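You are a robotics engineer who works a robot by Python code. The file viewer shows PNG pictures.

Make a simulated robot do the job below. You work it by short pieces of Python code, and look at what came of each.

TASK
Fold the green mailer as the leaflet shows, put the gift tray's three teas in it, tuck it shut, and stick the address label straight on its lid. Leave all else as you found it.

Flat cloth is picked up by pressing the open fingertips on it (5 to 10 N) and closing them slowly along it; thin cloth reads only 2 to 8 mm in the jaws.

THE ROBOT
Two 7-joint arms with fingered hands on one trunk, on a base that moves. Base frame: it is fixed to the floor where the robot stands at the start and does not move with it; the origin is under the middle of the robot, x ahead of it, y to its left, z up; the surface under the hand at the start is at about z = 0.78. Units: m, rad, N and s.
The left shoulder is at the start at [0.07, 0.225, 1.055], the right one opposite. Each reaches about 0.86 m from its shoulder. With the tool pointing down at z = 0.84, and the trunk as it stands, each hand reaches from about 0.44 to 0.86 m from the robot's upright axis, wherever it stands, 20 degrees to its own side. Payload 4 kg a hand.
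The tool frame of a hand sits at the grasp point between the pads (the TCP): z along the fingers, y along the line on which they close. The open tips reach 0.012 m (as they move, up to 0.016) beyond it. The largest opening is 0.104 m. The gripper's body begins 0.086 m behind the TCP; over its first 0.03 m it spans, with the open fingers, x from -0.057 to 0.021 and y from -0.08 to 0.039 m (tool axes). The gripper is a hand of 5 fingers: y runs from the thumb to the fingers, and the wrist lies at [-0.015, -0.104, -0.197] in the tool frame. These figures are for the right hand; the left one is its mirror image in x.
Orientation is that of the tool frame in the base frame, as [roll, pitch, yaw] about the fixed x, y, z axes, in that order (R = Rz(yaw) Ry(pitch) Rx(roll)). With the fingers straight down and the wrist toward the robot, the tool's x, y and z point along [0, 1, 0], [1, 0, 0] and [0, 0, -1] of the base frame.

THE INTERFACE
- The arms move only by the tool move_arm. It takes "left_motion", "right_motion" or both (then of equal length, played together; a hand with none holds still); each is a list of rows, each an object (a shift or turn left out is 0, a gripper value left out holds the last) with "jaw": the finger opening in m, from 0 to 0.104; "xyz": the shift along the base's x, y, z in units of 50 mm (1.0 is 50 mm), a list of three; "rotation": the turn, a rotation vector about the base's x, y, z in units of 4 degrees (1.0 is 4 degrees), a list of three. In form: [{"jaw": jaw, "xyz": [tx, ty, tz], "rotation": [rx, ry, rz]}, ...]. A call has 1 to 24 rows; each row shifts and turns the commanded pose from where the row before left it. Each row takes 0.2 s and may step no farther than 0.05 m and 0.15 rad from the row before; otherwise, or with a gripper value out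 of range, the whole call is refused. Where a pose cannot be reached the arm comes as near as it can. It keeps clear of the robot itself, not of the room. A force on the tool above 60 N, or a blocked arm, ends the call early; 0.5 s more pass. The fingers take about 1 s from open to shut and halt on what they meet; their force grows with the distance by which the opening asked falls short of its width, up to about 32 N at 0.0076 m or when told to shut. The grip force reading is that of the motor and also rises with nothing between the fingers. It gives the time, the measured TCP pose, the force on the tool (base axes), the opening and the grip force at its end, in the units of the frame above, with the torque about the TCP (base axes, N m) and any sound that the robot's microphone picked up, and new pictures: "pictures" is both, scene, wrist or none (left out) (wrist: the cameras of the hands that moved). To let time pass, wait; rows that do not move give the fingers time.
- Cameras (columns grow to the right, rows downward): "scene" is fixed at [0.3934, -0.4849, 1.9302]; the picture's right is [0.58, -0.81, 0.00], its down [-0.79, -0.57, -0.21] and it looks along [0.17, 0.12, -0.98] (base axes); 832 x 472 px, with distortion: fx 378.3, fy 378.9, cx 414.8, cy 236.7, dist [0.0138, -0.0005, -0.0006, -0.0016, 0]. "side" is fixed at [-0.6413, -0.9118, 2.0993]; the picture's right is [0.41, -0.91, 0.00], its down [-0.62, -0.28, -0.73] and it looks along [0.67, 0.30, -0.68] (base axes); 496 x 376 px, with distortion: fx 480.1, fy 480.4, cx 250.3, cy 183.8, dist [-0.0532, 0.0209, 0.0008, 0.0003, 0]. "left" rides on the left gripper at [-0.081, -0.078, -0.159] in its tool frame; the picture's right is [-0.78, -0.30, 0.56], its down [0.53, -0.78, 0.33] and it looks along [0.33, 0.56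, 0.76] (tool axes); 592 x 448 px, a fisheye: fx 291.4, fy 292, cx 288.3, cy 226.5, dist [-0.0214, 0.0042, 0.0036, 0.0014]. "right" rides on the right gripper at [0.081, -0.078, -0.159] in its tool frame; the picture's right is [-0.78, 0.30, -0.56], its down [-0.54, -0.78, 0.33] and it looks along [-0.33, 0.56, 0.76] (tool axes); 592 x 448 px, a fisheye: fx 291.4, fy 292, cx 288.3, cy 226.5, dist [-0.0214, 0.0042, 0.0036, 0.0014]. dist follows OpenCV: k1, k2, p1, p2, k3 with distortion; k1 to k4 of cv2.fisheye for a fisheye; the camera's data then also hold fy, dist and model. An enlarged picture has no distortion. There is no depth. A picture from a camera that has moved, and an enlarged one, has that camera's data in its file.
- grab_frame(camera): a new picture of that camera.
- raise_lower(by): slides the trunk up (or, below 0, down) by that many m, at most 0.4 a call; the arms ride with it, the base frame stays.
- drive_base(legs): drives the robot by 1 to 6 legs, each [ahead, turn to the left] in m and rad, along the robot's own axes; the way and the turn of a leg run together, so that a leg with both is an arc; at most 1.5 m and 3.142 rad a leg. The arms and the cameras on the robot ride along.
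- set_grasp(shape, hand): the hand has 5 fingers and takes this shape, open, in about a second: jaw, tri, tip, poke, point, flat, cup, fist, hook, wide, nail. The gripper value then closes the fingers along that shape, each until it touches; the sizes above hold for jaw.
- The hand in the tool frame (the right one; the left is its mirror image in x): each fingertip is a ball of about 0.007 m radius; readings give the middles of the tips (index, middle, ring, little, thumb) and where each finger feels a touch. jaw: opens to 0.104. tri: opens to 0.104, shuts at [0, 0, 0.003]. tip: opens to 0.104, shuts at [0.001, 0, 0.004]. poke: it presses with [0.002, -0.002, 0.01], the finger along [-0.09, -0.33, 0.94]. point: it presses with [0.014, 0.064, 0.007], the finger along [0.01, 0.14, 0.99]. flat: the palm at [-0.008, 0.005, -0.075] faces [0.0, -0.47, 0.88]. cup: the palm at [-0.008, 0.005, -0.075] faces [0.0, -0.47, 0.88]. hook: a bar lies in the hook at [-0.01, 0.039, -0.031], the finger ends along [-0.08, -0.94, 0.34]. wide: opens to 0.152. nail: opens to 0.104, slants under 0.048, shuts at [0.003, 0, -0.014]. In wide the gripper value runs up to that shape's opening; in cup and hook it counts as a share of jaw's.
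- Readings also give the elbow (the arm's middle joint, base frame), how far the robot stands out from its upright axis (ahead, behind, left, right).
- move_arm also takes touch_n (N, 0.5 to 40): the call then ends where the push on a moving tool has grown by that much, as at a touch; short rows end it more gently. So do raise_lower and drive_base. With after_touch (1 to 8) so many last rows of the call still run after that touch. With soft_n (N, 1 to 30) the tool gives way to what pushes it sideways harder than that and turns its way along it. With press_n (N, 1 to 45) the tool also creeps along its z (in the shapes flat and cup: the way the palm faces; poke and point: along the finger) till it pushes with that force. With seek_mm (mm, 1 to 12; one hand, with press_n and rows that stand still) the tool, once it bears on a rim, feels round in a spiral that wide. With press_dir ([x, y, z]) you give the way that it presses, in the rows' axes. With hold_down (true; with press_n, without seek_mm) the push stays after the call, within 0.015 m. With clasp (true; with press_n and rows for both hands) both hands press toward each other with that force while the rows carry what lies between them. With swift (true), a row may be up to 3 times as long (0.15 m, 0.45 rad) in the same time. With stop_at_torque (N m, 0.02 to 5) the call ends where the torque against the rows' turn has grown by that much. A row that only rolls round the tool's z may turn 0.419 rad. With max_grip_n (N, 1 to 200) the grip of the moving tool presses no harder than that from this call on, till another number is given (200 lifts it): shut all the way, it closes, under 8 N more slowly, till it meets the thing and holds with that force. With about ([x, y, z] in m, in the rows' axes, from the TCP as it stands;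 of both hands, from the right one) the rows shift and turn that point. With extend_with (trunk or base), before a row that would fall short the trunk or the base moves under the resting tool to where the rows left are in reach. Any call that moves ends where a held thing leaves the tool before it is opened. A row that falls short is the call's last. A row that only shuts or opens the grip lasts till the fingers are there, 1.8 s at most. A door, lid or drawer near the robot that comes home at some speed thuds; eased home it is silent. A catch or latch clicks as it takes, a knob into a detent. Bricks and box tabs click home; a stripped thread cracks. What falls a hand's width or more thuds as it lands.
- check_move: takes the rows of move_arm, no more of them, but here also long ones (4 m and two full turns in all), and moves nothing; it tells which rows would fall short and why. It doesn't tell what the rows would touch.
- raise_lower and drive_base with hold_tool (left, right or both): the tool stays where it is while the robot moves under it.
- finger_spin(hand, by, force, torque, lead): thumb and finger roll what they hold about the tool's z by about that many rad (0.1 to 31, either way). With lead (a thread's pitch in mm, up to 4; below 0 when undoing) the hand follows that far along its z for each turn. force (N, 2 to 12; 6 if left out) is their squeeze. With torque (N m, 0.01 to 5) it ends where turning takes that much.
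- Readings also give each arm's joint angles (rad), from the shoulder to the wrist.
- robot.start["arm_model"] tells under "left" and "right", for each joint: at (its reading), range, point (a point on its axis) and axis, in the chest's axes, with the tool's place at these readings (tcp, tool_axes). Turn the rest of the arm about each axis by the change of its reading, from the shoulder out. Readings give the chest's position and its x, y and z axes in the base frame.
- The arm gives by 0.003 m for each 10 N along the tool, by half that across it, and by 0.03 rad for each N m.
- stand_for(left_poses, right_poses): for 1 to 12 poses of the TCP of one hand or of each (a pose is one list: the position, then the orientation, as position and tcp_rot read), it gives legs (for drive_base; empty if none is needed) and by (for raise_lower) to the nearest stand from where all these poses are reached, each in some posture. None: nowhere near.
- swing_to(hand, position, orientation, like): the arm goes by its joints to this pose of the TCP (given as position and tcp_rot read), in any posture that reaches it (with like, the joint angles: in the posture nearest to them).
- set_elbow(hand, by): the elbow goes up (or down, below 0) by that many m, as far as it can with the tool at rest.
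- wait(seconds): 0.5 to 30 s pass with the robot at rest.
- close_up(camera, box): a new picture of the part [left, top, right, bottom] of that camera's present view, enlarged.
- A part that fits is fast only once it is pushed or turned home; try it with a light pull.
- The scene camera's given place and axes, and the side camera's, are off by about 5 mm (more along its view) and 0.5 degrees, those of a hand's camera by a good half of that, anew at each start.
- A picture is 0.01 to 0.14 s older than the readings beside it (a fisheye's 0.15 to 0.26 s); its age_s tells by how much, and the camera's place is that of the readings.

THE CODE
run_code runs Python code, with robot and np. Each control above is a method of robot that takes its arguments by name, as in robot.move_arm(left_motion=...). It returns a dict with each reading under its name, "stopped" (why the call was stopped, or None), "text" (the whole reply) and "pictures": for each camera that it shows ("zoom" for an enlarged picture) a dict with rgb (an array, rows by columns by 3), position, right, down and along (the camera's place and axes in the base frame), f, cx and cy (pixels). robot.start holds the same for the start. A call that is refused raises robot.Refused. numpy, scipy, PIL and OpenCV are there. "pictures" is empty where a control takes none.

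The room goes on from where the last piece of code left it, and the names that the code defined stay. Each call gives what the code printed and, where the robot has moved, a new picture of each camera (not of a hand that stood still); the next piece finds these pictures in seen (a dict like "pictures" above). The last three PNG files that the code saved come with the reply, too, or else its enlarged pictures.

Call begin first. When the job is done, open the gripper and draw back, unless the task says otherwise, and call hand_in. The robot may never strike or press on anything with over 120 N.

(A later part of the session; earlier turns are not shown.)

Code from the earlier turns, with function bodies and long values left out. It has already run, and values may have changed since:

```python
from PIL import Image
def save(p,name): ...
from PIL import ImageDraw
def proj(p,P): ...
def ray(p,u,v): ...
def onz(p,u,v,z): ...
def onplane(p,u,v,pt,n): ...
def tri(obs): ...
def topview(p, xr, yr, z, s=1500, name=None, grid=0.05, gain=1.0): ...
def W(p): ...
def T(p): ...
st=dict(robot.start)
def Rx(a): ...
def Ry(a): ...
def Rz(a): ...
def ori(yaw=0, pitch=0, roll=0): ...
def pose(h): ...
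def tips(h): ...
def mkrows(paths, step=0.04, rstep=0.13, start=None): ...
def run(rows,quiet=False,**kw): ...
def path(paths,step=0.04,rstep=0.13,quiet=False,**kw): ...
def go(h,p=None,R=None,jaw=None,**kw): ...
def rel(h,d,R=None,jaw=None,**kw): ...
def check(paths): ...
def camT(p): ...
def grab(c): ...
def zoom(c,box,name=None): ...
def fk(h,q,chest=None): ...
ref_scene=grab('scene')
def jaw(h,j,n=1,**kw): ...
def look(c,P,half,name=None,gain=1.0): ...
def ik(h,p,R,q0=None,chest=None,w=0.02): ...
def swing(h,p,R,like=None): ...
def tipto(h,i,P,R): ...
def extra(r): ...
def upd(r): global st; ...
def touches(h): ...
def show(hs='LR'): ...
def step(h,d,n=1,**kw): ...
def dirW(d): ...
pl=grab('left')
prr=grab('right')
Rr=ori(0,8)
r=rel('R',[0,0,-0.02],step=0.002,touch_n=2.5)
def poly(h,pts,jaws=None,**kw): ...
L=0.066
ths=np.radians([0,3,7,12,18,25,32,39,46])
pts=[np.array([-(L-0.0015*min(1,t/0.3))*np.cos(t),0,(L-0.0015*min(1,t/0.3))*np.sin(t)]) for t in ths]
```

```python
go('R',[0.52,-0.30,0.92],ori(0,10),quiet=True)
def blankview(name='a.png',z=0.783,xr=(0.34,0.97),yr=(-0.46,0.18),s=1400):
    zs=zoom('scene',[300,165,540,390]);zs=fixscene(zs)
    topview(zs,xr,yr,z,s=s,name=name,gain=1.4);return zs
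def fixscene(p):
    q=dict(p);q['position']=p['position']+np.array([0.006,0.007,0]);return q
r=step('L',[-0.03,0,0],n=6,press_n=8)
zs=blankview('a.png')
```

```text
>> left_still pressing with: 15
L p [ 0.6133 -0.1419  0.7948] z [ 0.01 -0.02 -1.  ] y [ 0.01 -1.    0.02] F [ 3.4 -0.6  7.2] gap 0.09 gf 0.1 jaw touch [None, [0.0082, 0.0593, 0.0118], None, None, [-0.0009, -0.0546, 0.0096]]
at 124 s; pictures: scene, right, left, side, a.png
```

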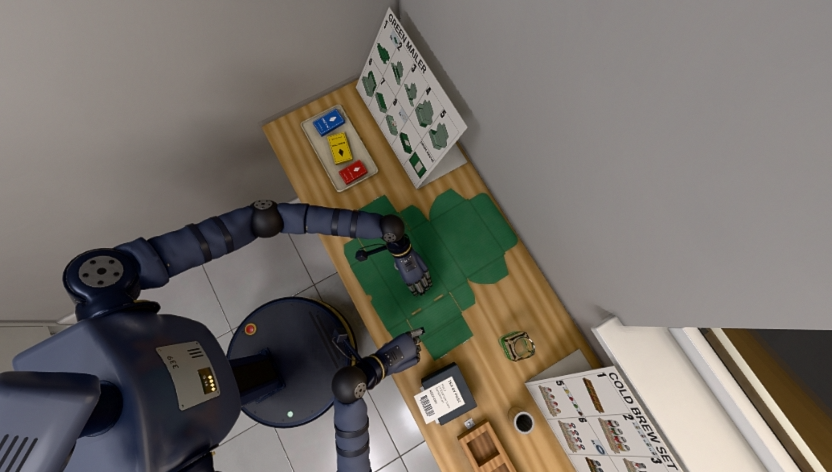

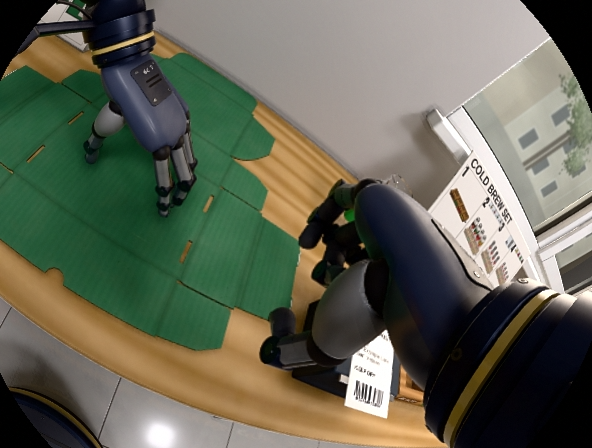

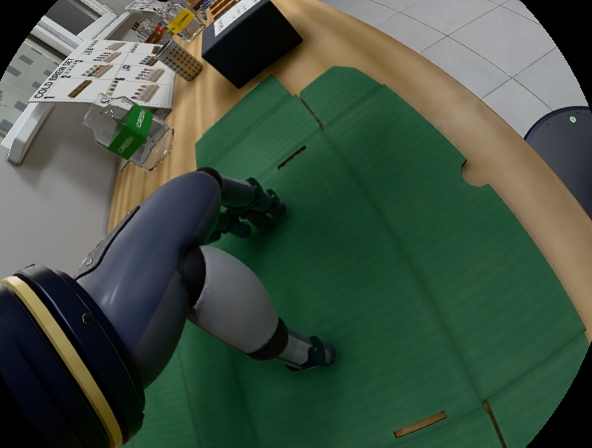

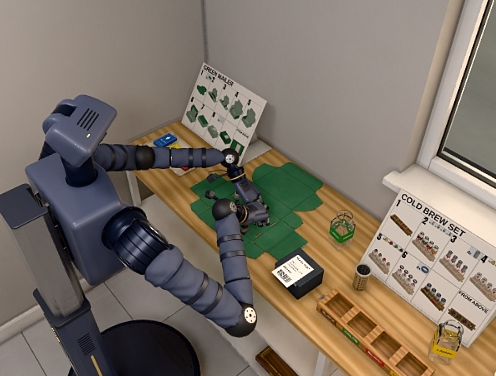

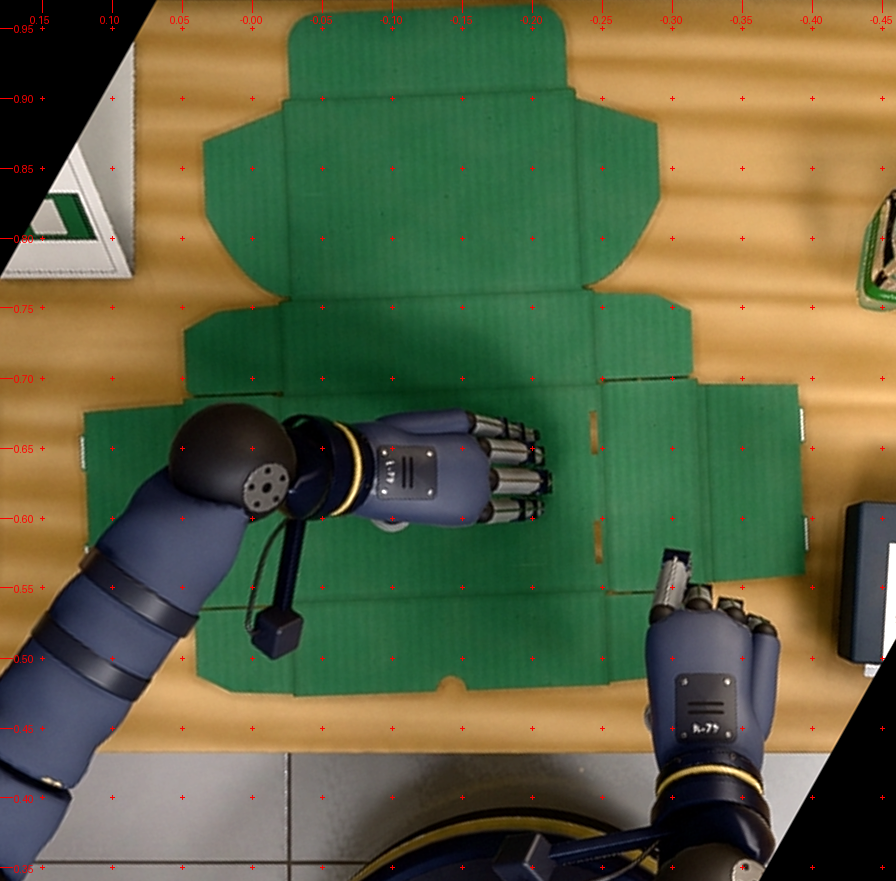

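```python
rel('L',[0,0,0.04],quiet=True)
r=upd(robot.set_grasp(shape='wide',hand='left'));extra(r);print(st['left_fingertips'],st['left_finger_gap'])
go('L',[0.64,-0.135,0.80],ori(-88,0))
rel('L',[0,0,-0.035],step=0.004,touch_n=2);print(np.round(tips('L'),4),st['left_fingertips'])
r=run({'L':[{}]*2},press_n=8)
r=step('L',[-0.02,0,0],n=4,press_n=8)
zs=blankview('a.png')
```

```text
[[-0.006, 0.0819, -0.0135], [0.0112, 0.0818, -0.0124], [0.0274, 0.0802, -0.0134], [0.0451, 0.0746, -0.0342], [0.0003, -0.0833, -0.0139]] 0.1497
L p [ 0.6413 -0.1357  0.8   ] z [ 0.  0. -1.] y [ 0.03 -1.   -0.  ] F [0.3 0.4 0.8] gap 0.1522 gf 0.1 wide touch None
  >> stopped in row 8 (left hand): the force on the tool changed by as much as was asked; the commanded pose now lies on the row's line, as far along as the tool got
L p [ 0.6399 -0.1352  0.7769] z [ 0.  0. -1.] y [ 0.03 -1.   -0.  ] F [-0.3 -0.3  0. ] gap 0.1522 gf 0.1 wide touch None
[[ 0.6358 -0.2173  0.7918]
 [ 0.6541 -0.2188  0.79  ]
 [ 0.6701 -0.2183  0.7944]
 [ 0.6886 -0.2126  0.8152]
 [ 0.6375 -0.0516  0.7928]] [[-0.0066, 0.0819, -0.015], [0.0116, 0.084, -0.0131], [0.0276, 0.084, -0.0175], [0.0464, 0.0788, -0.0382], [0.0003, -0.0837, -0.0158]]
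L p [ 0.6411 -0.1354  0.7749] z [ 0.01 -0.01 -1.  ] y [ 0.04 -1.    0.01] F [-0.6  2.5  6.7] gap 0.1522 gf 0.1 wide touch [None, [0.0083, 0.0883, -0.0068], None, None, [0.0, -0.0839, -0.0089]]
L p [ 0.6216 -0.1381  0.775 ] z [ 0.01 -0.01 -1.  ] y [ 0.04 -1.    0.01] F [ 1.8 -0.5  6.3] gap 0.1522 gf 0.1 wide touch [None, [0.0087, 0.0889, -0.0069], None, None, [0.0002, -0.0835, -0.0089]]
at 133 s; pictures: scene, left, side, a.png
```

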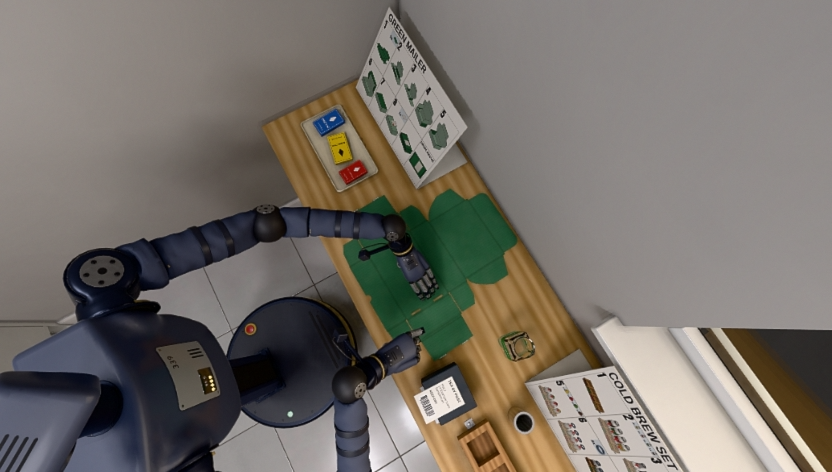

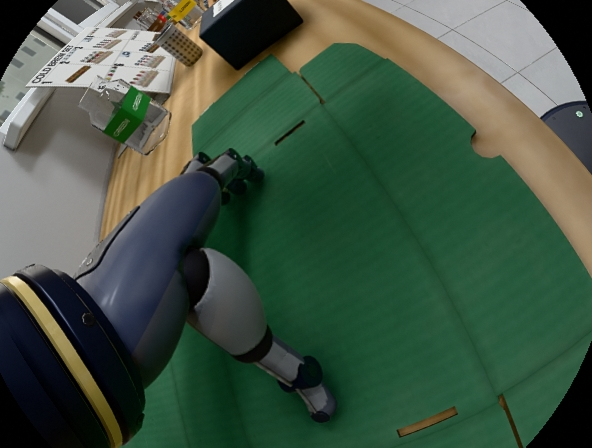

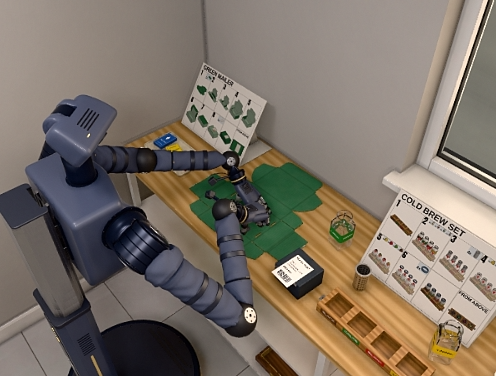

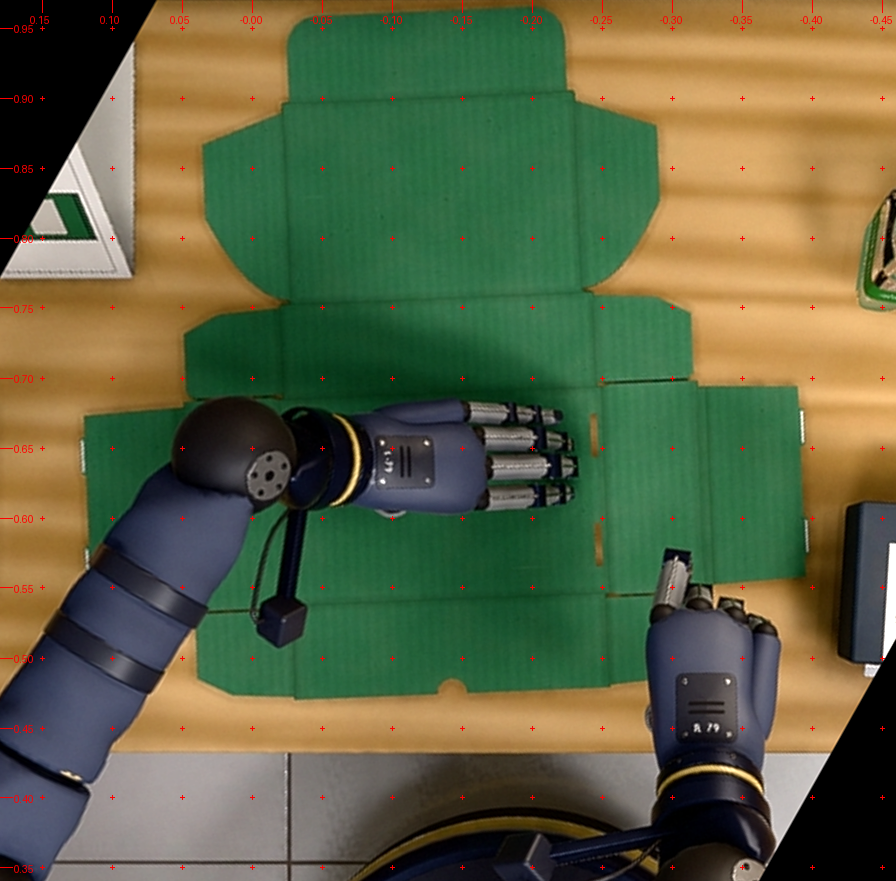

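```python
rel('L',[0,0,0.06],quiet=True)
r=upd(robot.set_grasp(shape='flat',hand='left'));extra(r);print(st['left_fingertips'],st['left_finger_gap'])
look('right',pose('L')[0]+np.array([0,-0.05,0.03]),90,'b.png',gain=1.3)
```

```text
[[-0.0107, 0.0965, -0.0252], [0.0096, 0.1052, -0.0179], [0.0322, 0.0973, -0.0239], [0.0541, 0.0749, -0.0361], [-0.0548, 0.0489, -0.0466]] 0.0962
at 135 s; pictures: scene, left, side, b.png
```

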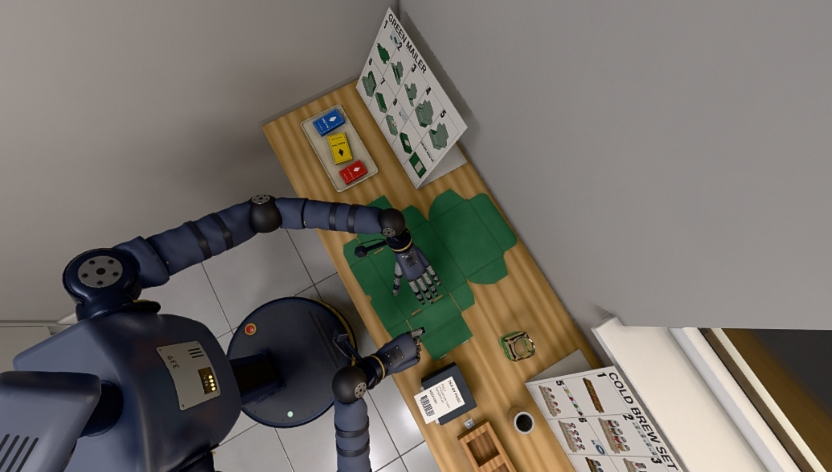

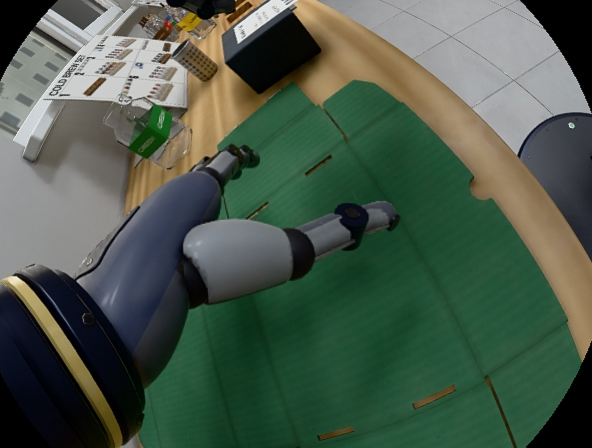

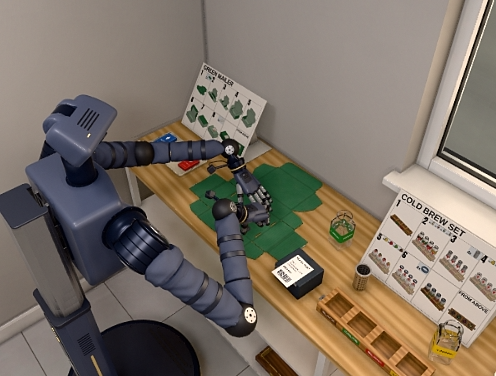

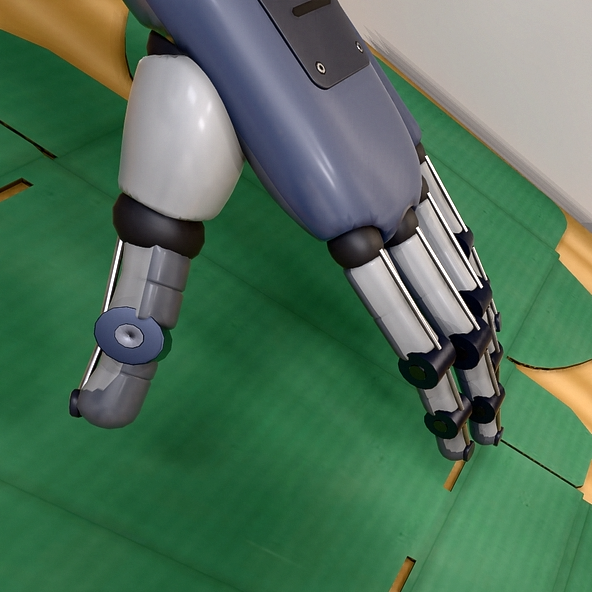

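```python
Rl=ori(-50,23)
pt=tipto('L',1,[0.70,-0.155,0.83],Rl)
check({'L':[(pt+[0,0,0.03],Rl),(pt+[0,0,-0.04],Rl),(pt+[-0.09,0,-0.04],Rl)]})
go('R',[0.50,-0.36,0.95],ori(0,10),quiet=True)
path({'L':[(pt+[0,0,0.03],Rl),(pt+[0,0,-0.02],Rl)]})
rel('L',[0,0,-0.035],step=0.004,touch_n=2);print(np.round(tips('L'),4))
r=run({'L':[{}]*2},press_n=7)
r=step('L',[-0.03,0,0],n=4,press_n=7)
zs=blankview('a.png')
```

```text
CHECK every row is in reach
left fingertips at the last pose, as now bent (base frame): [[0.464, -0.394, 0.793], [0.487, -0.399, 0.79], [0.506, -0.384, 0.793], [0.521, -0.354, 0.795], [0.41, -0.356, 0.796]]
L p [ 0.6335 -0.0942  0.7528] z [ 0.25 -0.3  -0.92] y [ 0.59 -0.7   0.39] F [-0.1  0.5  0.2] gap 0.0962 gf 0.0 flat touch None
  >> stopped in row 9 (left hand): the force on the tool changed by as much as was asked; the commanded pose now lies on the row's line, as far along as the tool got
L p [ 0.6345 -0.094   0.7283] z [ 0.25 -0.31 -0.92] y [ 0.59 -0.7   0.4 ] F [-0.2 -0.4  1.7] gap 0.0962 gf 0.0 flat touch [[-0.0118, 0.093, -0.0187], [0.011, 0.1049, -0.014], [0.0329, 0.0953, -0.0193], None, None]
[[ 0.6755 -0.162   0.7899]
 [ 0.7013 -0.1551  0.7892]
 [ 0.7117 -0.1342  0.7889]
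 [ 0.7125 -0.101   0.7925]
 [ 0.6247 -0.1455  0.7937]]
L p [ 0.6346 -0.0943  0.729 ] z [ 0.26 -0.31 -0.92] y [ 0.59 -0.7   0.4 ] F [-0.7 -0.2  4.6] gap 0.0962 gf 0.1 flat touch [[-0.0118, 0.0935, -0.0194], [0.0106, 0.1046, -0.0137], None, None, None]
L p [ 0.6053 -0.0952  0.7251] z [ 0.26 -0.31 -0.91] y [ 0.59 -0.7   0.4 ] F [ 1.4 -0.2  5.3] gap 0.0962 gf 0.1 flat touch [[-0.011, 0.0949, -0.0211], [0.0111, 0.1057, -0.0158], [0.0333, 0.0963, -0.0194], None, None]
at 143 s; pictures: scene, right, left, side, a.png
```

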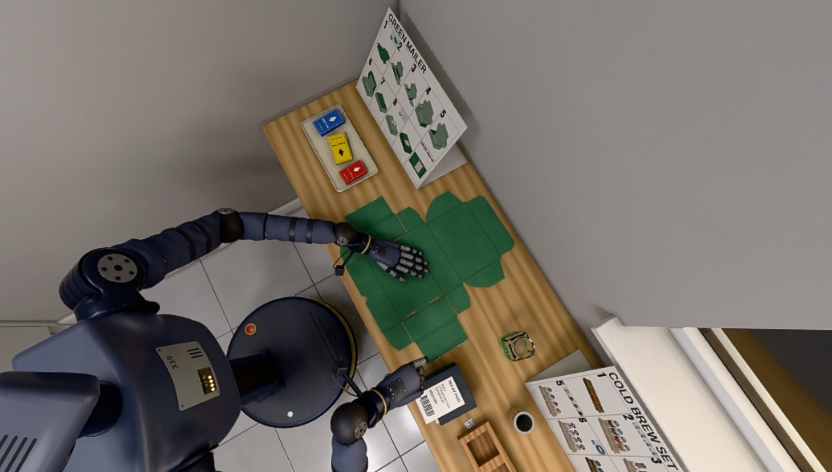

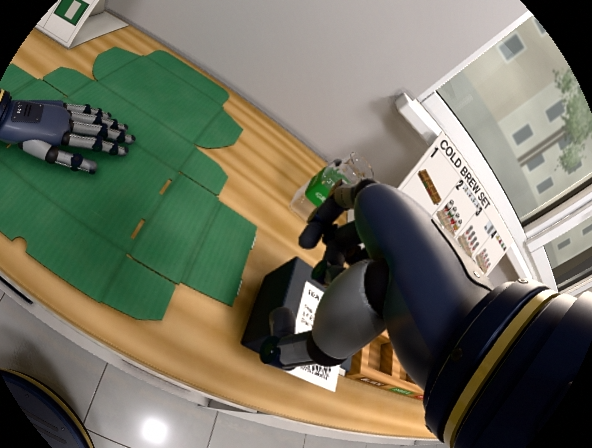

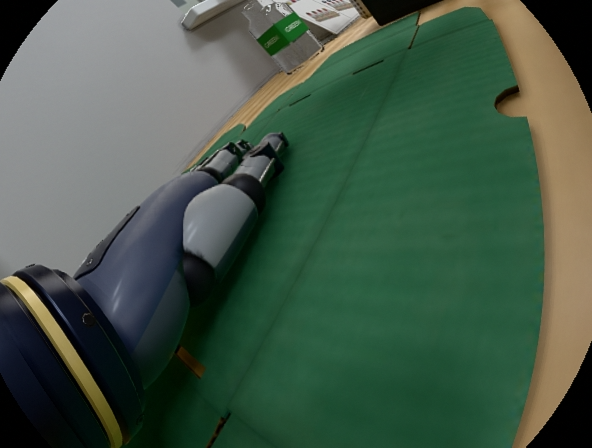

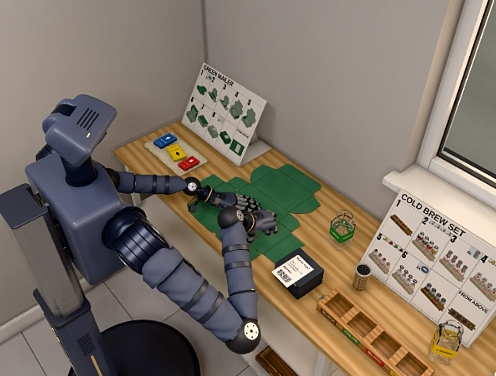

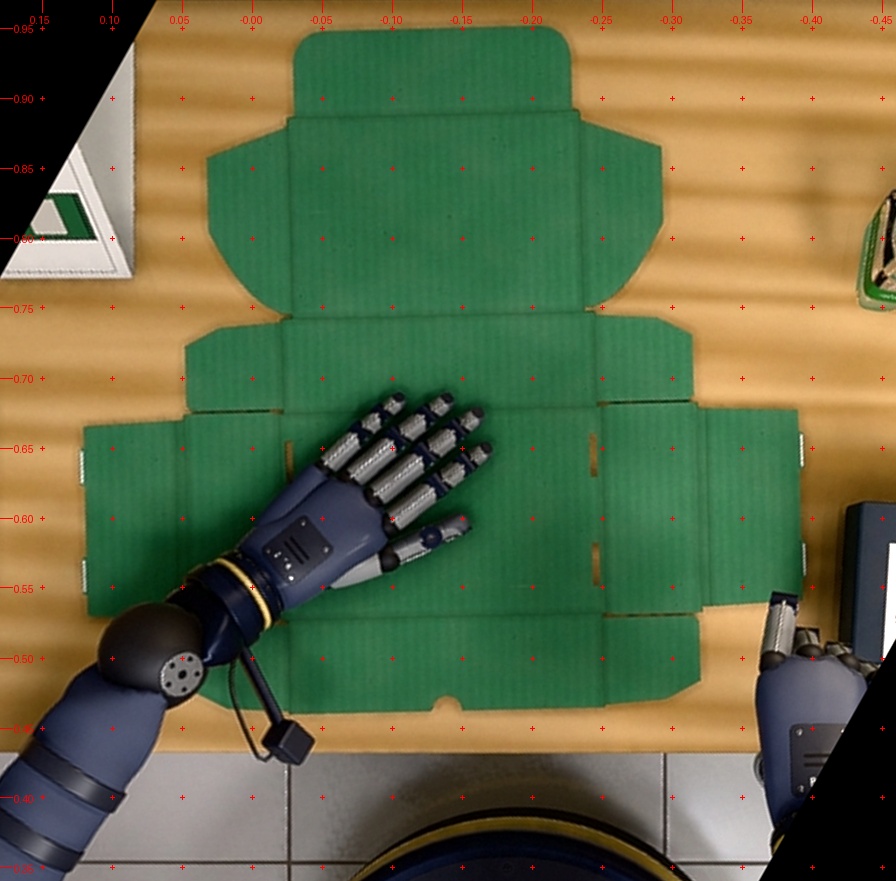

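```python
rel('L',[0,0,0.02],quiet=True)
Rl=ori(-50,10)
pt=tipto('L',1,[0.69,-0.145,0.805],Rl)
go('L',pt,Rl,quiet=True)
rel('L',[0,0,-0.035],step=0.004,touch_n=2,quiet=True)
r=run({'L':[{}]*2},press_n=6)
r=step('L',[-0.04,0,0],n=5,press_n=6);print(np.round(tips('L'),4))
zs=blankview('a.png')
```

```text
>> stopped in row 7 (left hand): the force on the tool changed by as much as was asked; the commanded pose now lies on the row's line, as far along as the tool got
L p [ 0.618  -0.0705  0.7478] z [ 0.11 -0.14 -0.98] y [ 0.63 -0.76  0.18] F [-0.1 -0.4  2.5] gap 0.0 gf 0.1 flat touch [None, [0.0117, 0.1069, -0.0156], None, None, None]
L p [ 0.5792 -0.0725  0.7492] z [ 0.12 -0.14 -0.98] y [ 0.63 -0.75  0.19] F [ 2.3 -0.4  5.3] gap 0.0 gf 0.1 flat touch [None, [0.0113, 0.1053, -0.0152], None, None, None]
[[ 0.6278 -0.1481  0.7922]
 [ 0.6529 -0.1427  0.7891]
 [ 0.6627 -0.122   0.7916]
 [ 0.6654 -0.0891  0.7998]
 [ 0.5783 -0.1346  0.8056]]
at 149 s; pictures: scene, left, side, a.png
```

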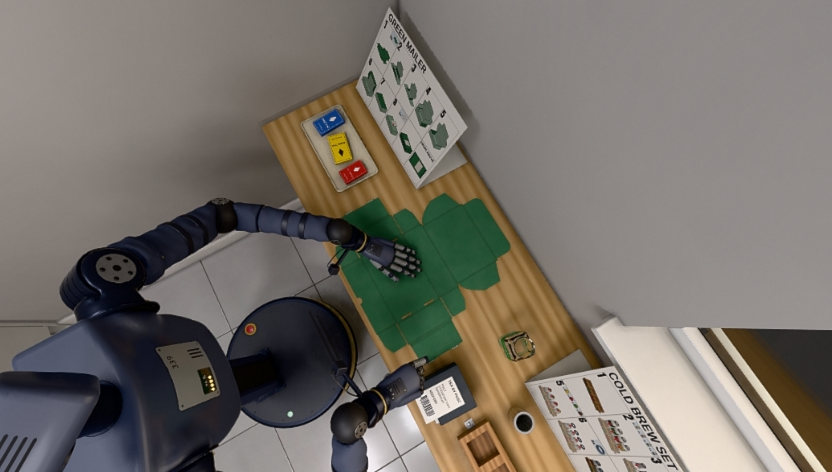

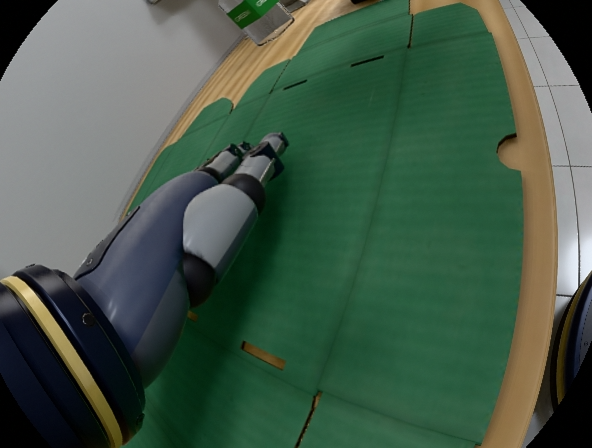

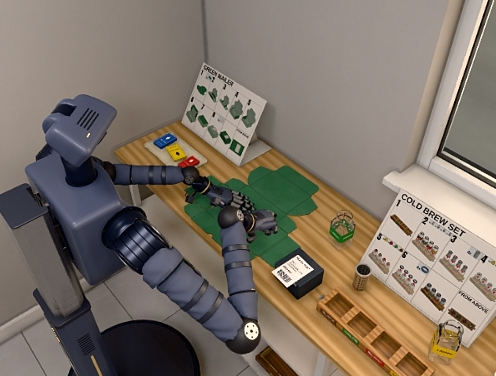

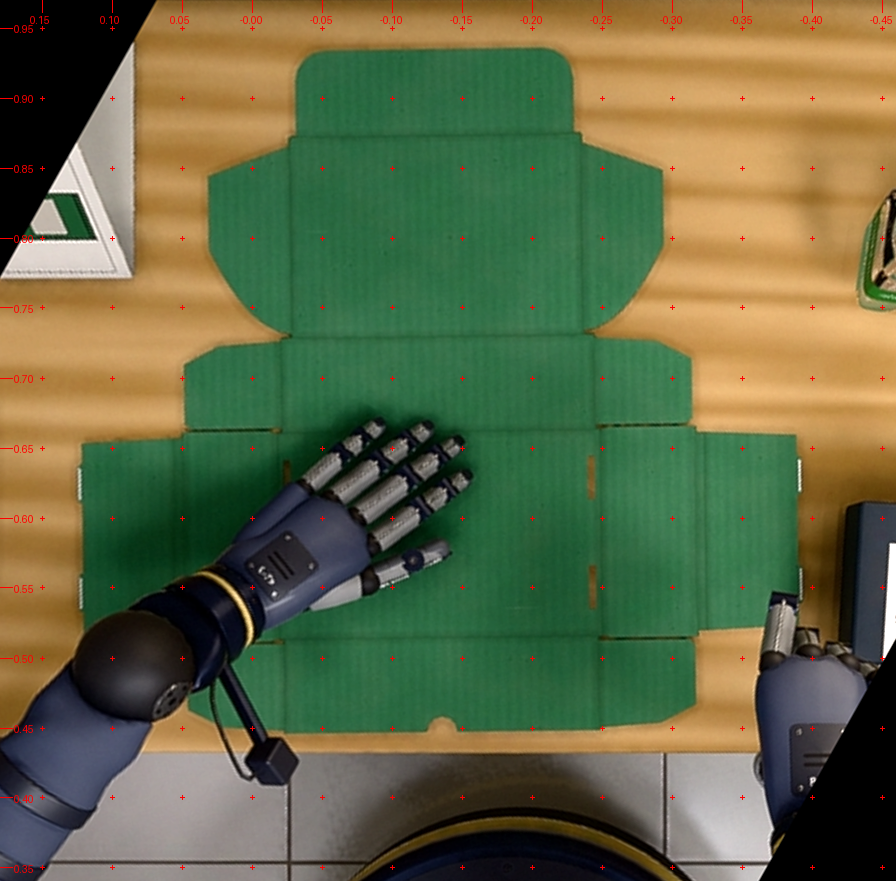

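```python
def stroke(p0,d,n,f=10):
    rel('L',[0,0,0.02],quiet=True)
    go('L',tipto('L',1,[p0[0],p0[1],0.805],Rl),Rl,quiet=True)
    rel('L',[0,0,-0.035],step=0.004,touch_n=2,quiet=True)
    run({'L':[{}]*2},press_n=f,quiet=True,press_dir=[0,0,-1])
    step('L',d,n=n,press_n=f,press_dir=[0,0,-1])
stroke([0.74,-0.14],[-0.11,0,0],11)
zs=blankview('a.png')
```

```text
>> stopped in row 8 (left hand): the force on the tool changed by as much as was asked; the commanded pose now lies on the row's line, as far along as the tool got
L p [ 0.5648 -0.0714  0.7463] z [ 0.15 -0.16 -0.98] y [ 0.63 -0.74  0.22] F [ 3.6 -0.9 11.2] gap 0.096 gf 0.0 flat touch [[-0.0121, 0.0938, -0.0176], [0.0113, 0.1048, -0.0156], [0.0336, 0.0949, -0.0171], None, None]
at 156 s; pictures: scene, left, side, a.png
```

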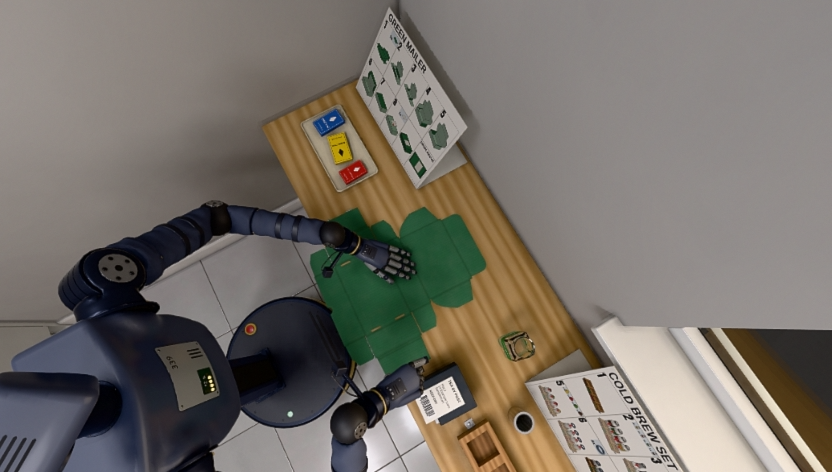

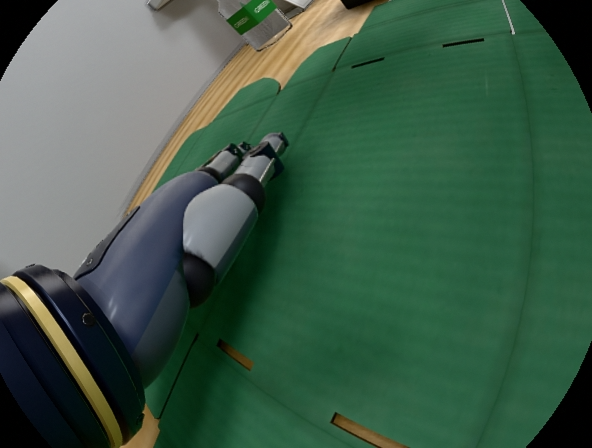

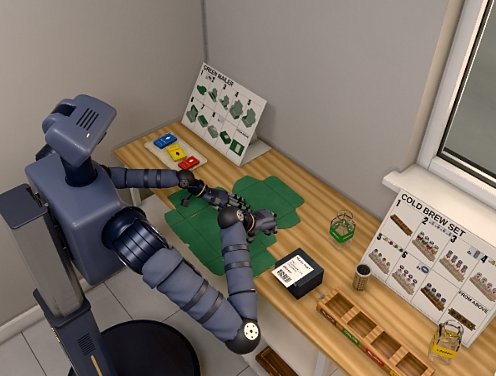

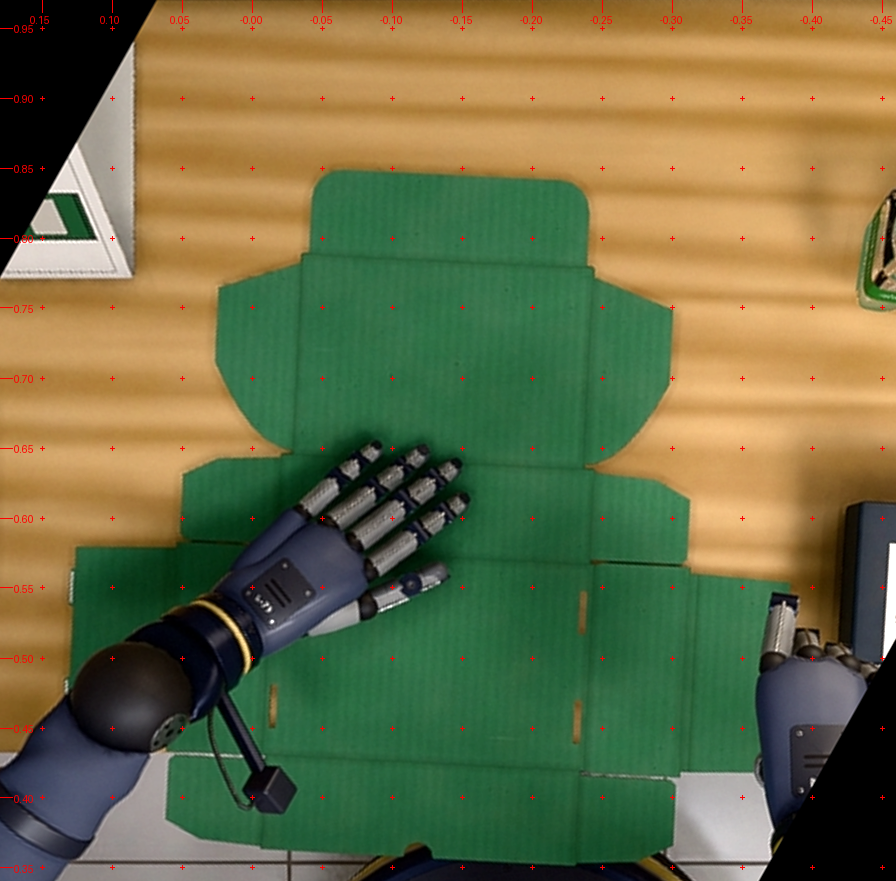

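```python
rel('L',[0,0,0.09],quiet=True)
r=upd(robot.set_grasp(shape='jaw',hand='left'));extra(r)
r=upd(robot.drive_base(legs=[[-0.12,0]]));extra(r)
x,y,h=st['robot x, y, heading'];print(T([x,y,0]),np.degrees(h))
BX=dict(u=0.499,v=-0.124,yaw=-2.9,F=0,B=0,eFL=0,eFR=0,eBL=0,eBR=0,lid=0,tuck=0,fL=0,fR=0,sL=0,sR=0,tL=0,tR=0,iL=0,iR=0)
def model(b):
    Rb=Rz(b['yaw']);o=np.array([b['u'],b['v'],0.783]);A=Rb[:,0];Bv=Rb[:,1];Z=np.array([0,0,1.])
    def fold(d,n,a):
        a=np.radians(a);return d*np.cos(a)+n*np.sin(a),n*np.cos(a)-d*np.sin(a)
    P={}
    def rect(h,d,w,l,hw,hw2=None):
        hw2=hw if hw2 is None else hw2
        return np.array([h+w*hw,h+w*hw2+d*l,h-w*hw2+d*l,h-w*hw])
    P['base']=rect(o-A*0.075,A,Bv,0.15,0.115)
    ear=[(0.003,0),(0.003,0.069),(0.049,0.069),(0.0625,0.044),(0.064,0)]
    for nm,sg,l in(('F',-1,0.066),('B',1,0.0675)):
        h=o+sg*A*0.075;d,n=fold(sg*A,Z,b[nm]);P[nm]=rect(h,d,Bv,l,0.1128)
        for s,ss in(('L',1),('R',-1)):
            e,_=fold(ss*Bv,n,b['e'+nm+s]);P['e'+nm+s]=np.array([h+ss*Bv*0.1128+d*x+e*y for x,y in ear])
    h=h+d*0.0675;d,n=fold(d,n,b['lid']);P['lid']=rect(h,d,Bv,0.1444,0.1045)
    fl=[(0.002,0),(0.004,0.012),(0.012,0.026),(0.03,0.042),(0.063,0.059),(0.117,0.059),(0.137,0)]
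    for s,ss in(('L',1),('R',-1)):
        e,_=fold(ss*Bv,n,b['f'+s]);P['f'+s]=np.array([h+ss*Bv*0.1045+d*x+e*y for x,y in fl])
    h=h+d*0.1444;d,n=fold(d,n,b['tuck'])
    P['tuck']=np.array([h+Bv*y+d*x for x,y in[(0,.0995),(.042,.0995),(.055,.094),(.061,.08),(.061,-.08),(.055,-.094),(.042,-.0995),(0,-.0995)]])
    for s,ss in(('L',1),('R',-1)):
        h=o+ss*Bv*0.115;d,n=fold(ss*Bv,Z,b['s'+s]);P['s'+s]=rect(h,d,A,0.069,0.075)
        h=h+d*0.069;d,n=fold(d,n,b['t'+s]);P['t'+s]=rect(h,d,A,0.0065,0.071)
        h=h+d*0.0065;d,n=fold(d,n,b['i'+s]);P['i'+s]=rect(h,d,A,0.0655,0.071,0.068)
    return P
def overlay(p,b,name,only=None,gain=1.3,scale=1,pts=None):
    I=Image.fromarray(np.clip(p['rgb'].astype(float)*gain,0,255).astype(np.uint8))
    if scale!=1:I=I.resize((int(I.width*scale),int(I.height*scale)),Image.BICUBIC)
    d=ImageDraw.Draw(I)
    for k,poly_ in model(b).items():
        if only is not None and k not in only:continue
        for i in range(len(poly_)):
            a,c=poly_[i],poly_[(i+1)%len(poly_)]
            S=a+(c-a)*np.linspace(0,1,12)[:,None]
            if ((S-p['position'])@p['along']).min()<0.01:continue
            q=(proj(p,S)+0.5)*scale-0.5
            for j in range(0,11,2): d.line([tuple(q[j]),tuple(q[j+1])],fill=(255,0,255),width=1)
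    if pts is not None:
        for q in (proj(p,pts)+0.5)*scale-0.5: d.ellipse([q[0]-2,q[1]-2,q[0]+2,q[1]+2],outline=(255,255,0))
    I.save(name)
def scn(half=95,P=None):
    if P is None:P=[BX['u']+0.08,BX['v'],0.80]
    u,v=proj(fixscene(ref_scene),P)[0]
    return fixscene(zoom('scene',[u-half,v-half*0.567,u+half,v+half*0.567]))
def B2T(a,b,z): return np.array([BX['u'],BX['v'],0])+Rz(BX['yaw'])@np.array([a,b,0])+np.array([0,0,z])
path({'L':[([0.50,-0.05,0.90],ori(-60,0),0.1),(B2T(0.035,0.045,0.815),ori(-90,0),0.1)]})
rel('L',[0,0,-0.035],step=0.004,touch_n=2,quiet=True)
r=run({'L':[{}]*2},press_n=10,hold_down=True)
overlay(scn(180),BX,'a.png');overlay(grab('left'),BX,'b.png',scale=1.5);overlay(grab('right'),BX,'c.png',scale=1.5)
```

```text
[-0.10012793 -0.14588409  0.        ] -24.006931615981493
L p [ 0.5353 -0.0812  0.8161] z [-0.01  0.   -1.  ] y [ 0. -1. -0.] F [-0.9  0.3  0.9] gap 0.0959 gf 0.0 jaw touch None
  >> stopped in row 7 (left hand): the force on the tool changed by as much as was asked; the commanded pose now lies on the row's line, as far along as the tool got
  >> left_still pressing with: 10
L p [ 0.536  -0.0819  0.7946] z [ 0.   -0.01 -1.  ] y [-0.   -1.    0.01] F [-0.5  2.9  6.9] gap 0.095 gf 0.0 jaw touch [None, [0.008, 0.059, 0.0112], None, None, None]
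at 165 s; pictures: scene, right, left, side, a.png, b.png, c.png
```

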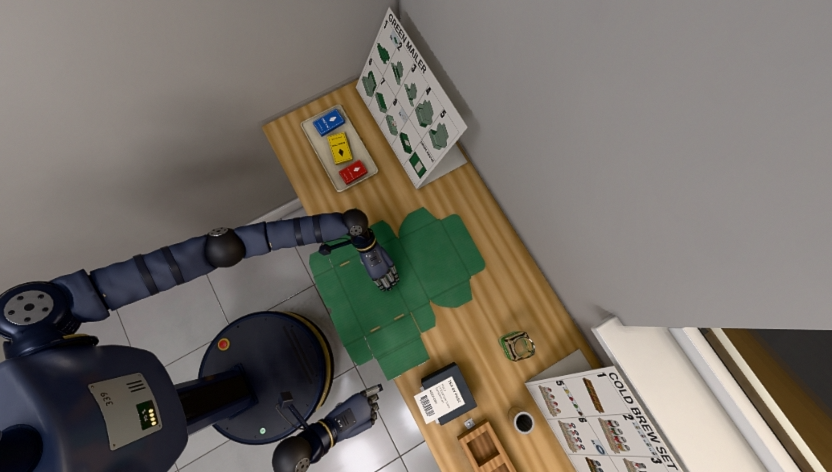

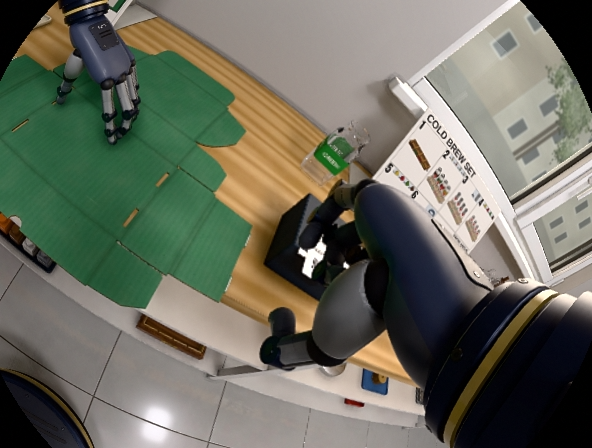

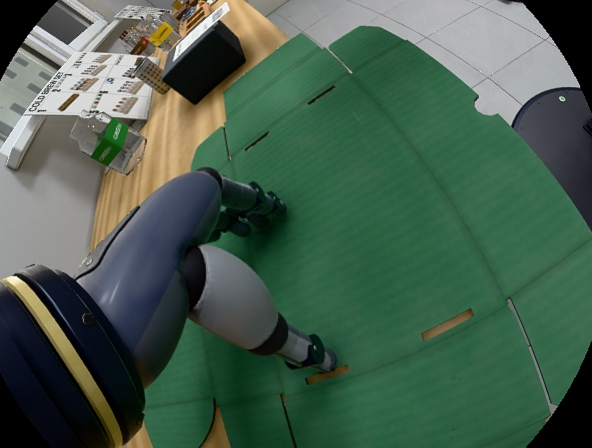

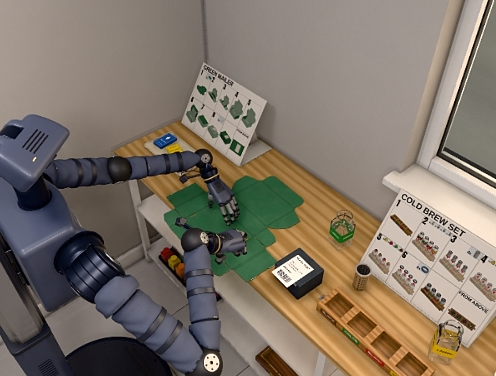

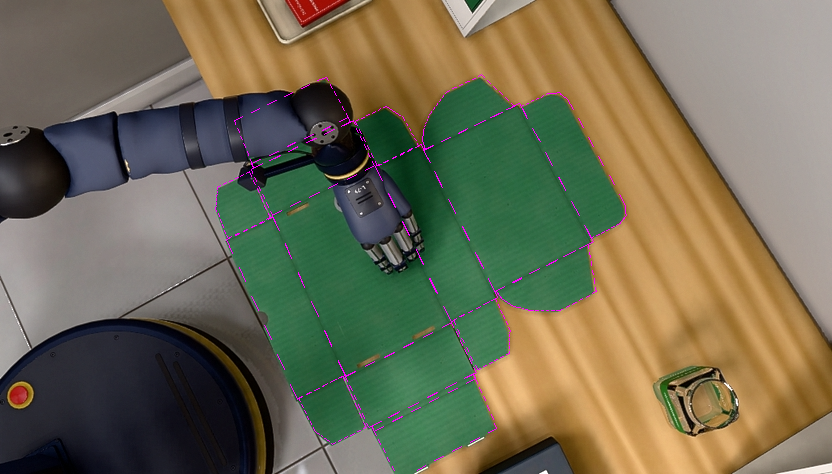

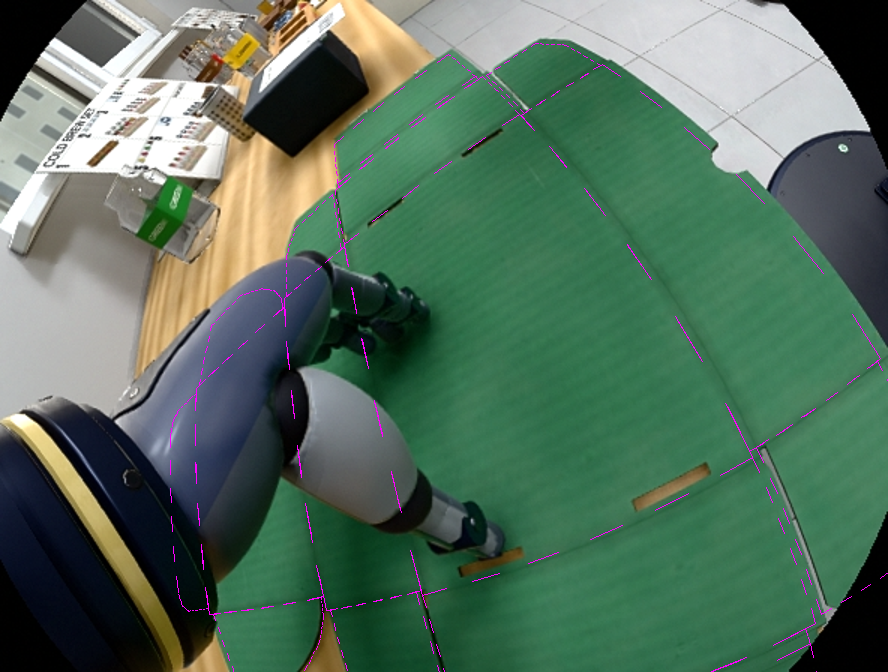

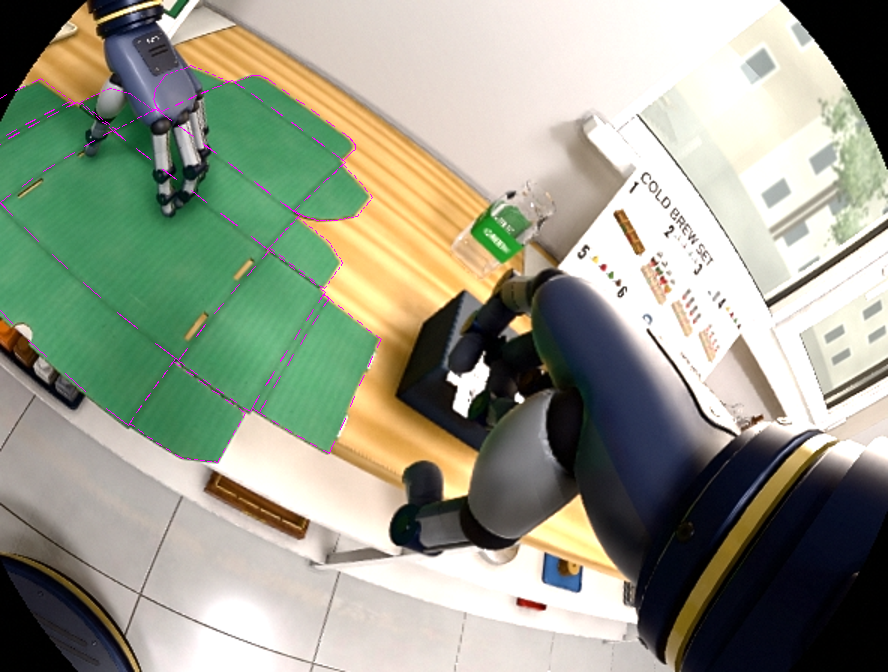

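```python
Rr=ori(BX['yaw'],30)
def wallpt(th,r,off,b,side=-1):
    # point at radius r along a front (-1) or back (+1) wall folded by th, off = distance behind its inner face
    t=np.radians(th)
    return B2T(side*(0.075+r*np.cos(t)+off*np.sin(t)),b,0.783+r*np.sin(t)-off*np.cos(t))
w=[B2T(-0.16,-0.075,0.84),B2T(-0.158,-0.075,0.767),B2T(-0.129,-0.075,0.767)]
P=[(tipto('R',4,x,Rr),Rr) for x in w]
check({'R':P+[(tipto('R',4,wallpt(90,0.054,0.0105,-0.075),Rr),Rr)]})
path({'R':P[:2]})
path({'R':P[2:]},step=0.01)
for th in [0,5,10,15,20,30,40,50]:
    go('R',tipto('R',4,wallpt(th,0.054,0.0105,-0.075),Rr),Rr,quiet=True)
    r=upd(robot.wait(seconds=0.6));print(th,np.round(T(r['right_mean force']),2),touches('R'))
overlay(grab('left'),dict(BX,F=50),'b.png',scale=1.5);overlay(grab('right'),dict(BX,F=50),'c.png',scale=1.5)
```

```text
CHECK every row is in reach
right fingertips at the last pose, as now bent (base frame): [[0.335, -0.374, 0.865], [0.29, -0.361, 0.877], [0.276, -0.372, 0.882], [0.267, -0.38, 0.888], [0.289, -0.349, 0.836]]
  >> left_still pressing with: 10
R p [ 0.3685 -0.1937  0.7683] z [ 0.5  -0.03 -0.87] y [ 0.87 -0.04  0.5 ] F [-0.1 -0.5 -0.6] gap 0.0452 gf 0.0 nail touch None
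  >> left_still pressing with: 10
R p [ 0.3994 -0.1972  0.7694] z [ 0.5  -0.03 -0.86] y [ 0.86 -0.05  0.5 ] F [-0.7 -0.1 -0.7] gap 0.0452 gf 0.1 nail touch None
  >> left_still pressing with: 10
0 [-0.11 -0.15  0.09] None
  >> left_still pressing with: 10
5 [ 0.3  -0.06 -1.34] [None, None, None, None, [0.0008, -0.0275, -0.0192]]
  >> left_still pressing with: 10
10 [-0.46  0.88 -1.46] [None, None, None, None, [0.0013, -0.0264, -0.0198]]
  >> left_still pressing with: 10
15 [ 0.51  0.54 -2.22] [None, None, None, None, [0.0006, -0.0263, -0.0197]]
  >> left_still pressing with: 10
20 [-0.68  0.61 -1.95] [None, None, None, None, [0.0008, -0.0259, -0.0199]]
  >> left_still pressing with: 10
30 [ 0.19  1.44 -2.47] [None, None, None, None, [0.001, -0.0273, -0.0186]]
  >> left_still pressing with: 10
40 [-2.83 -1.18 -2.81] [None, None, None, None, [0.001, -0.0253, -0.0189]]
  >> left_still pressing with: 10
50 [-3.48 -0.78 -3.07] [None, None, None, None, [0.0016, -0.0263, -0.0194]]
at 181 s; pictures: scene, right, left, side, b.png, c.png
```

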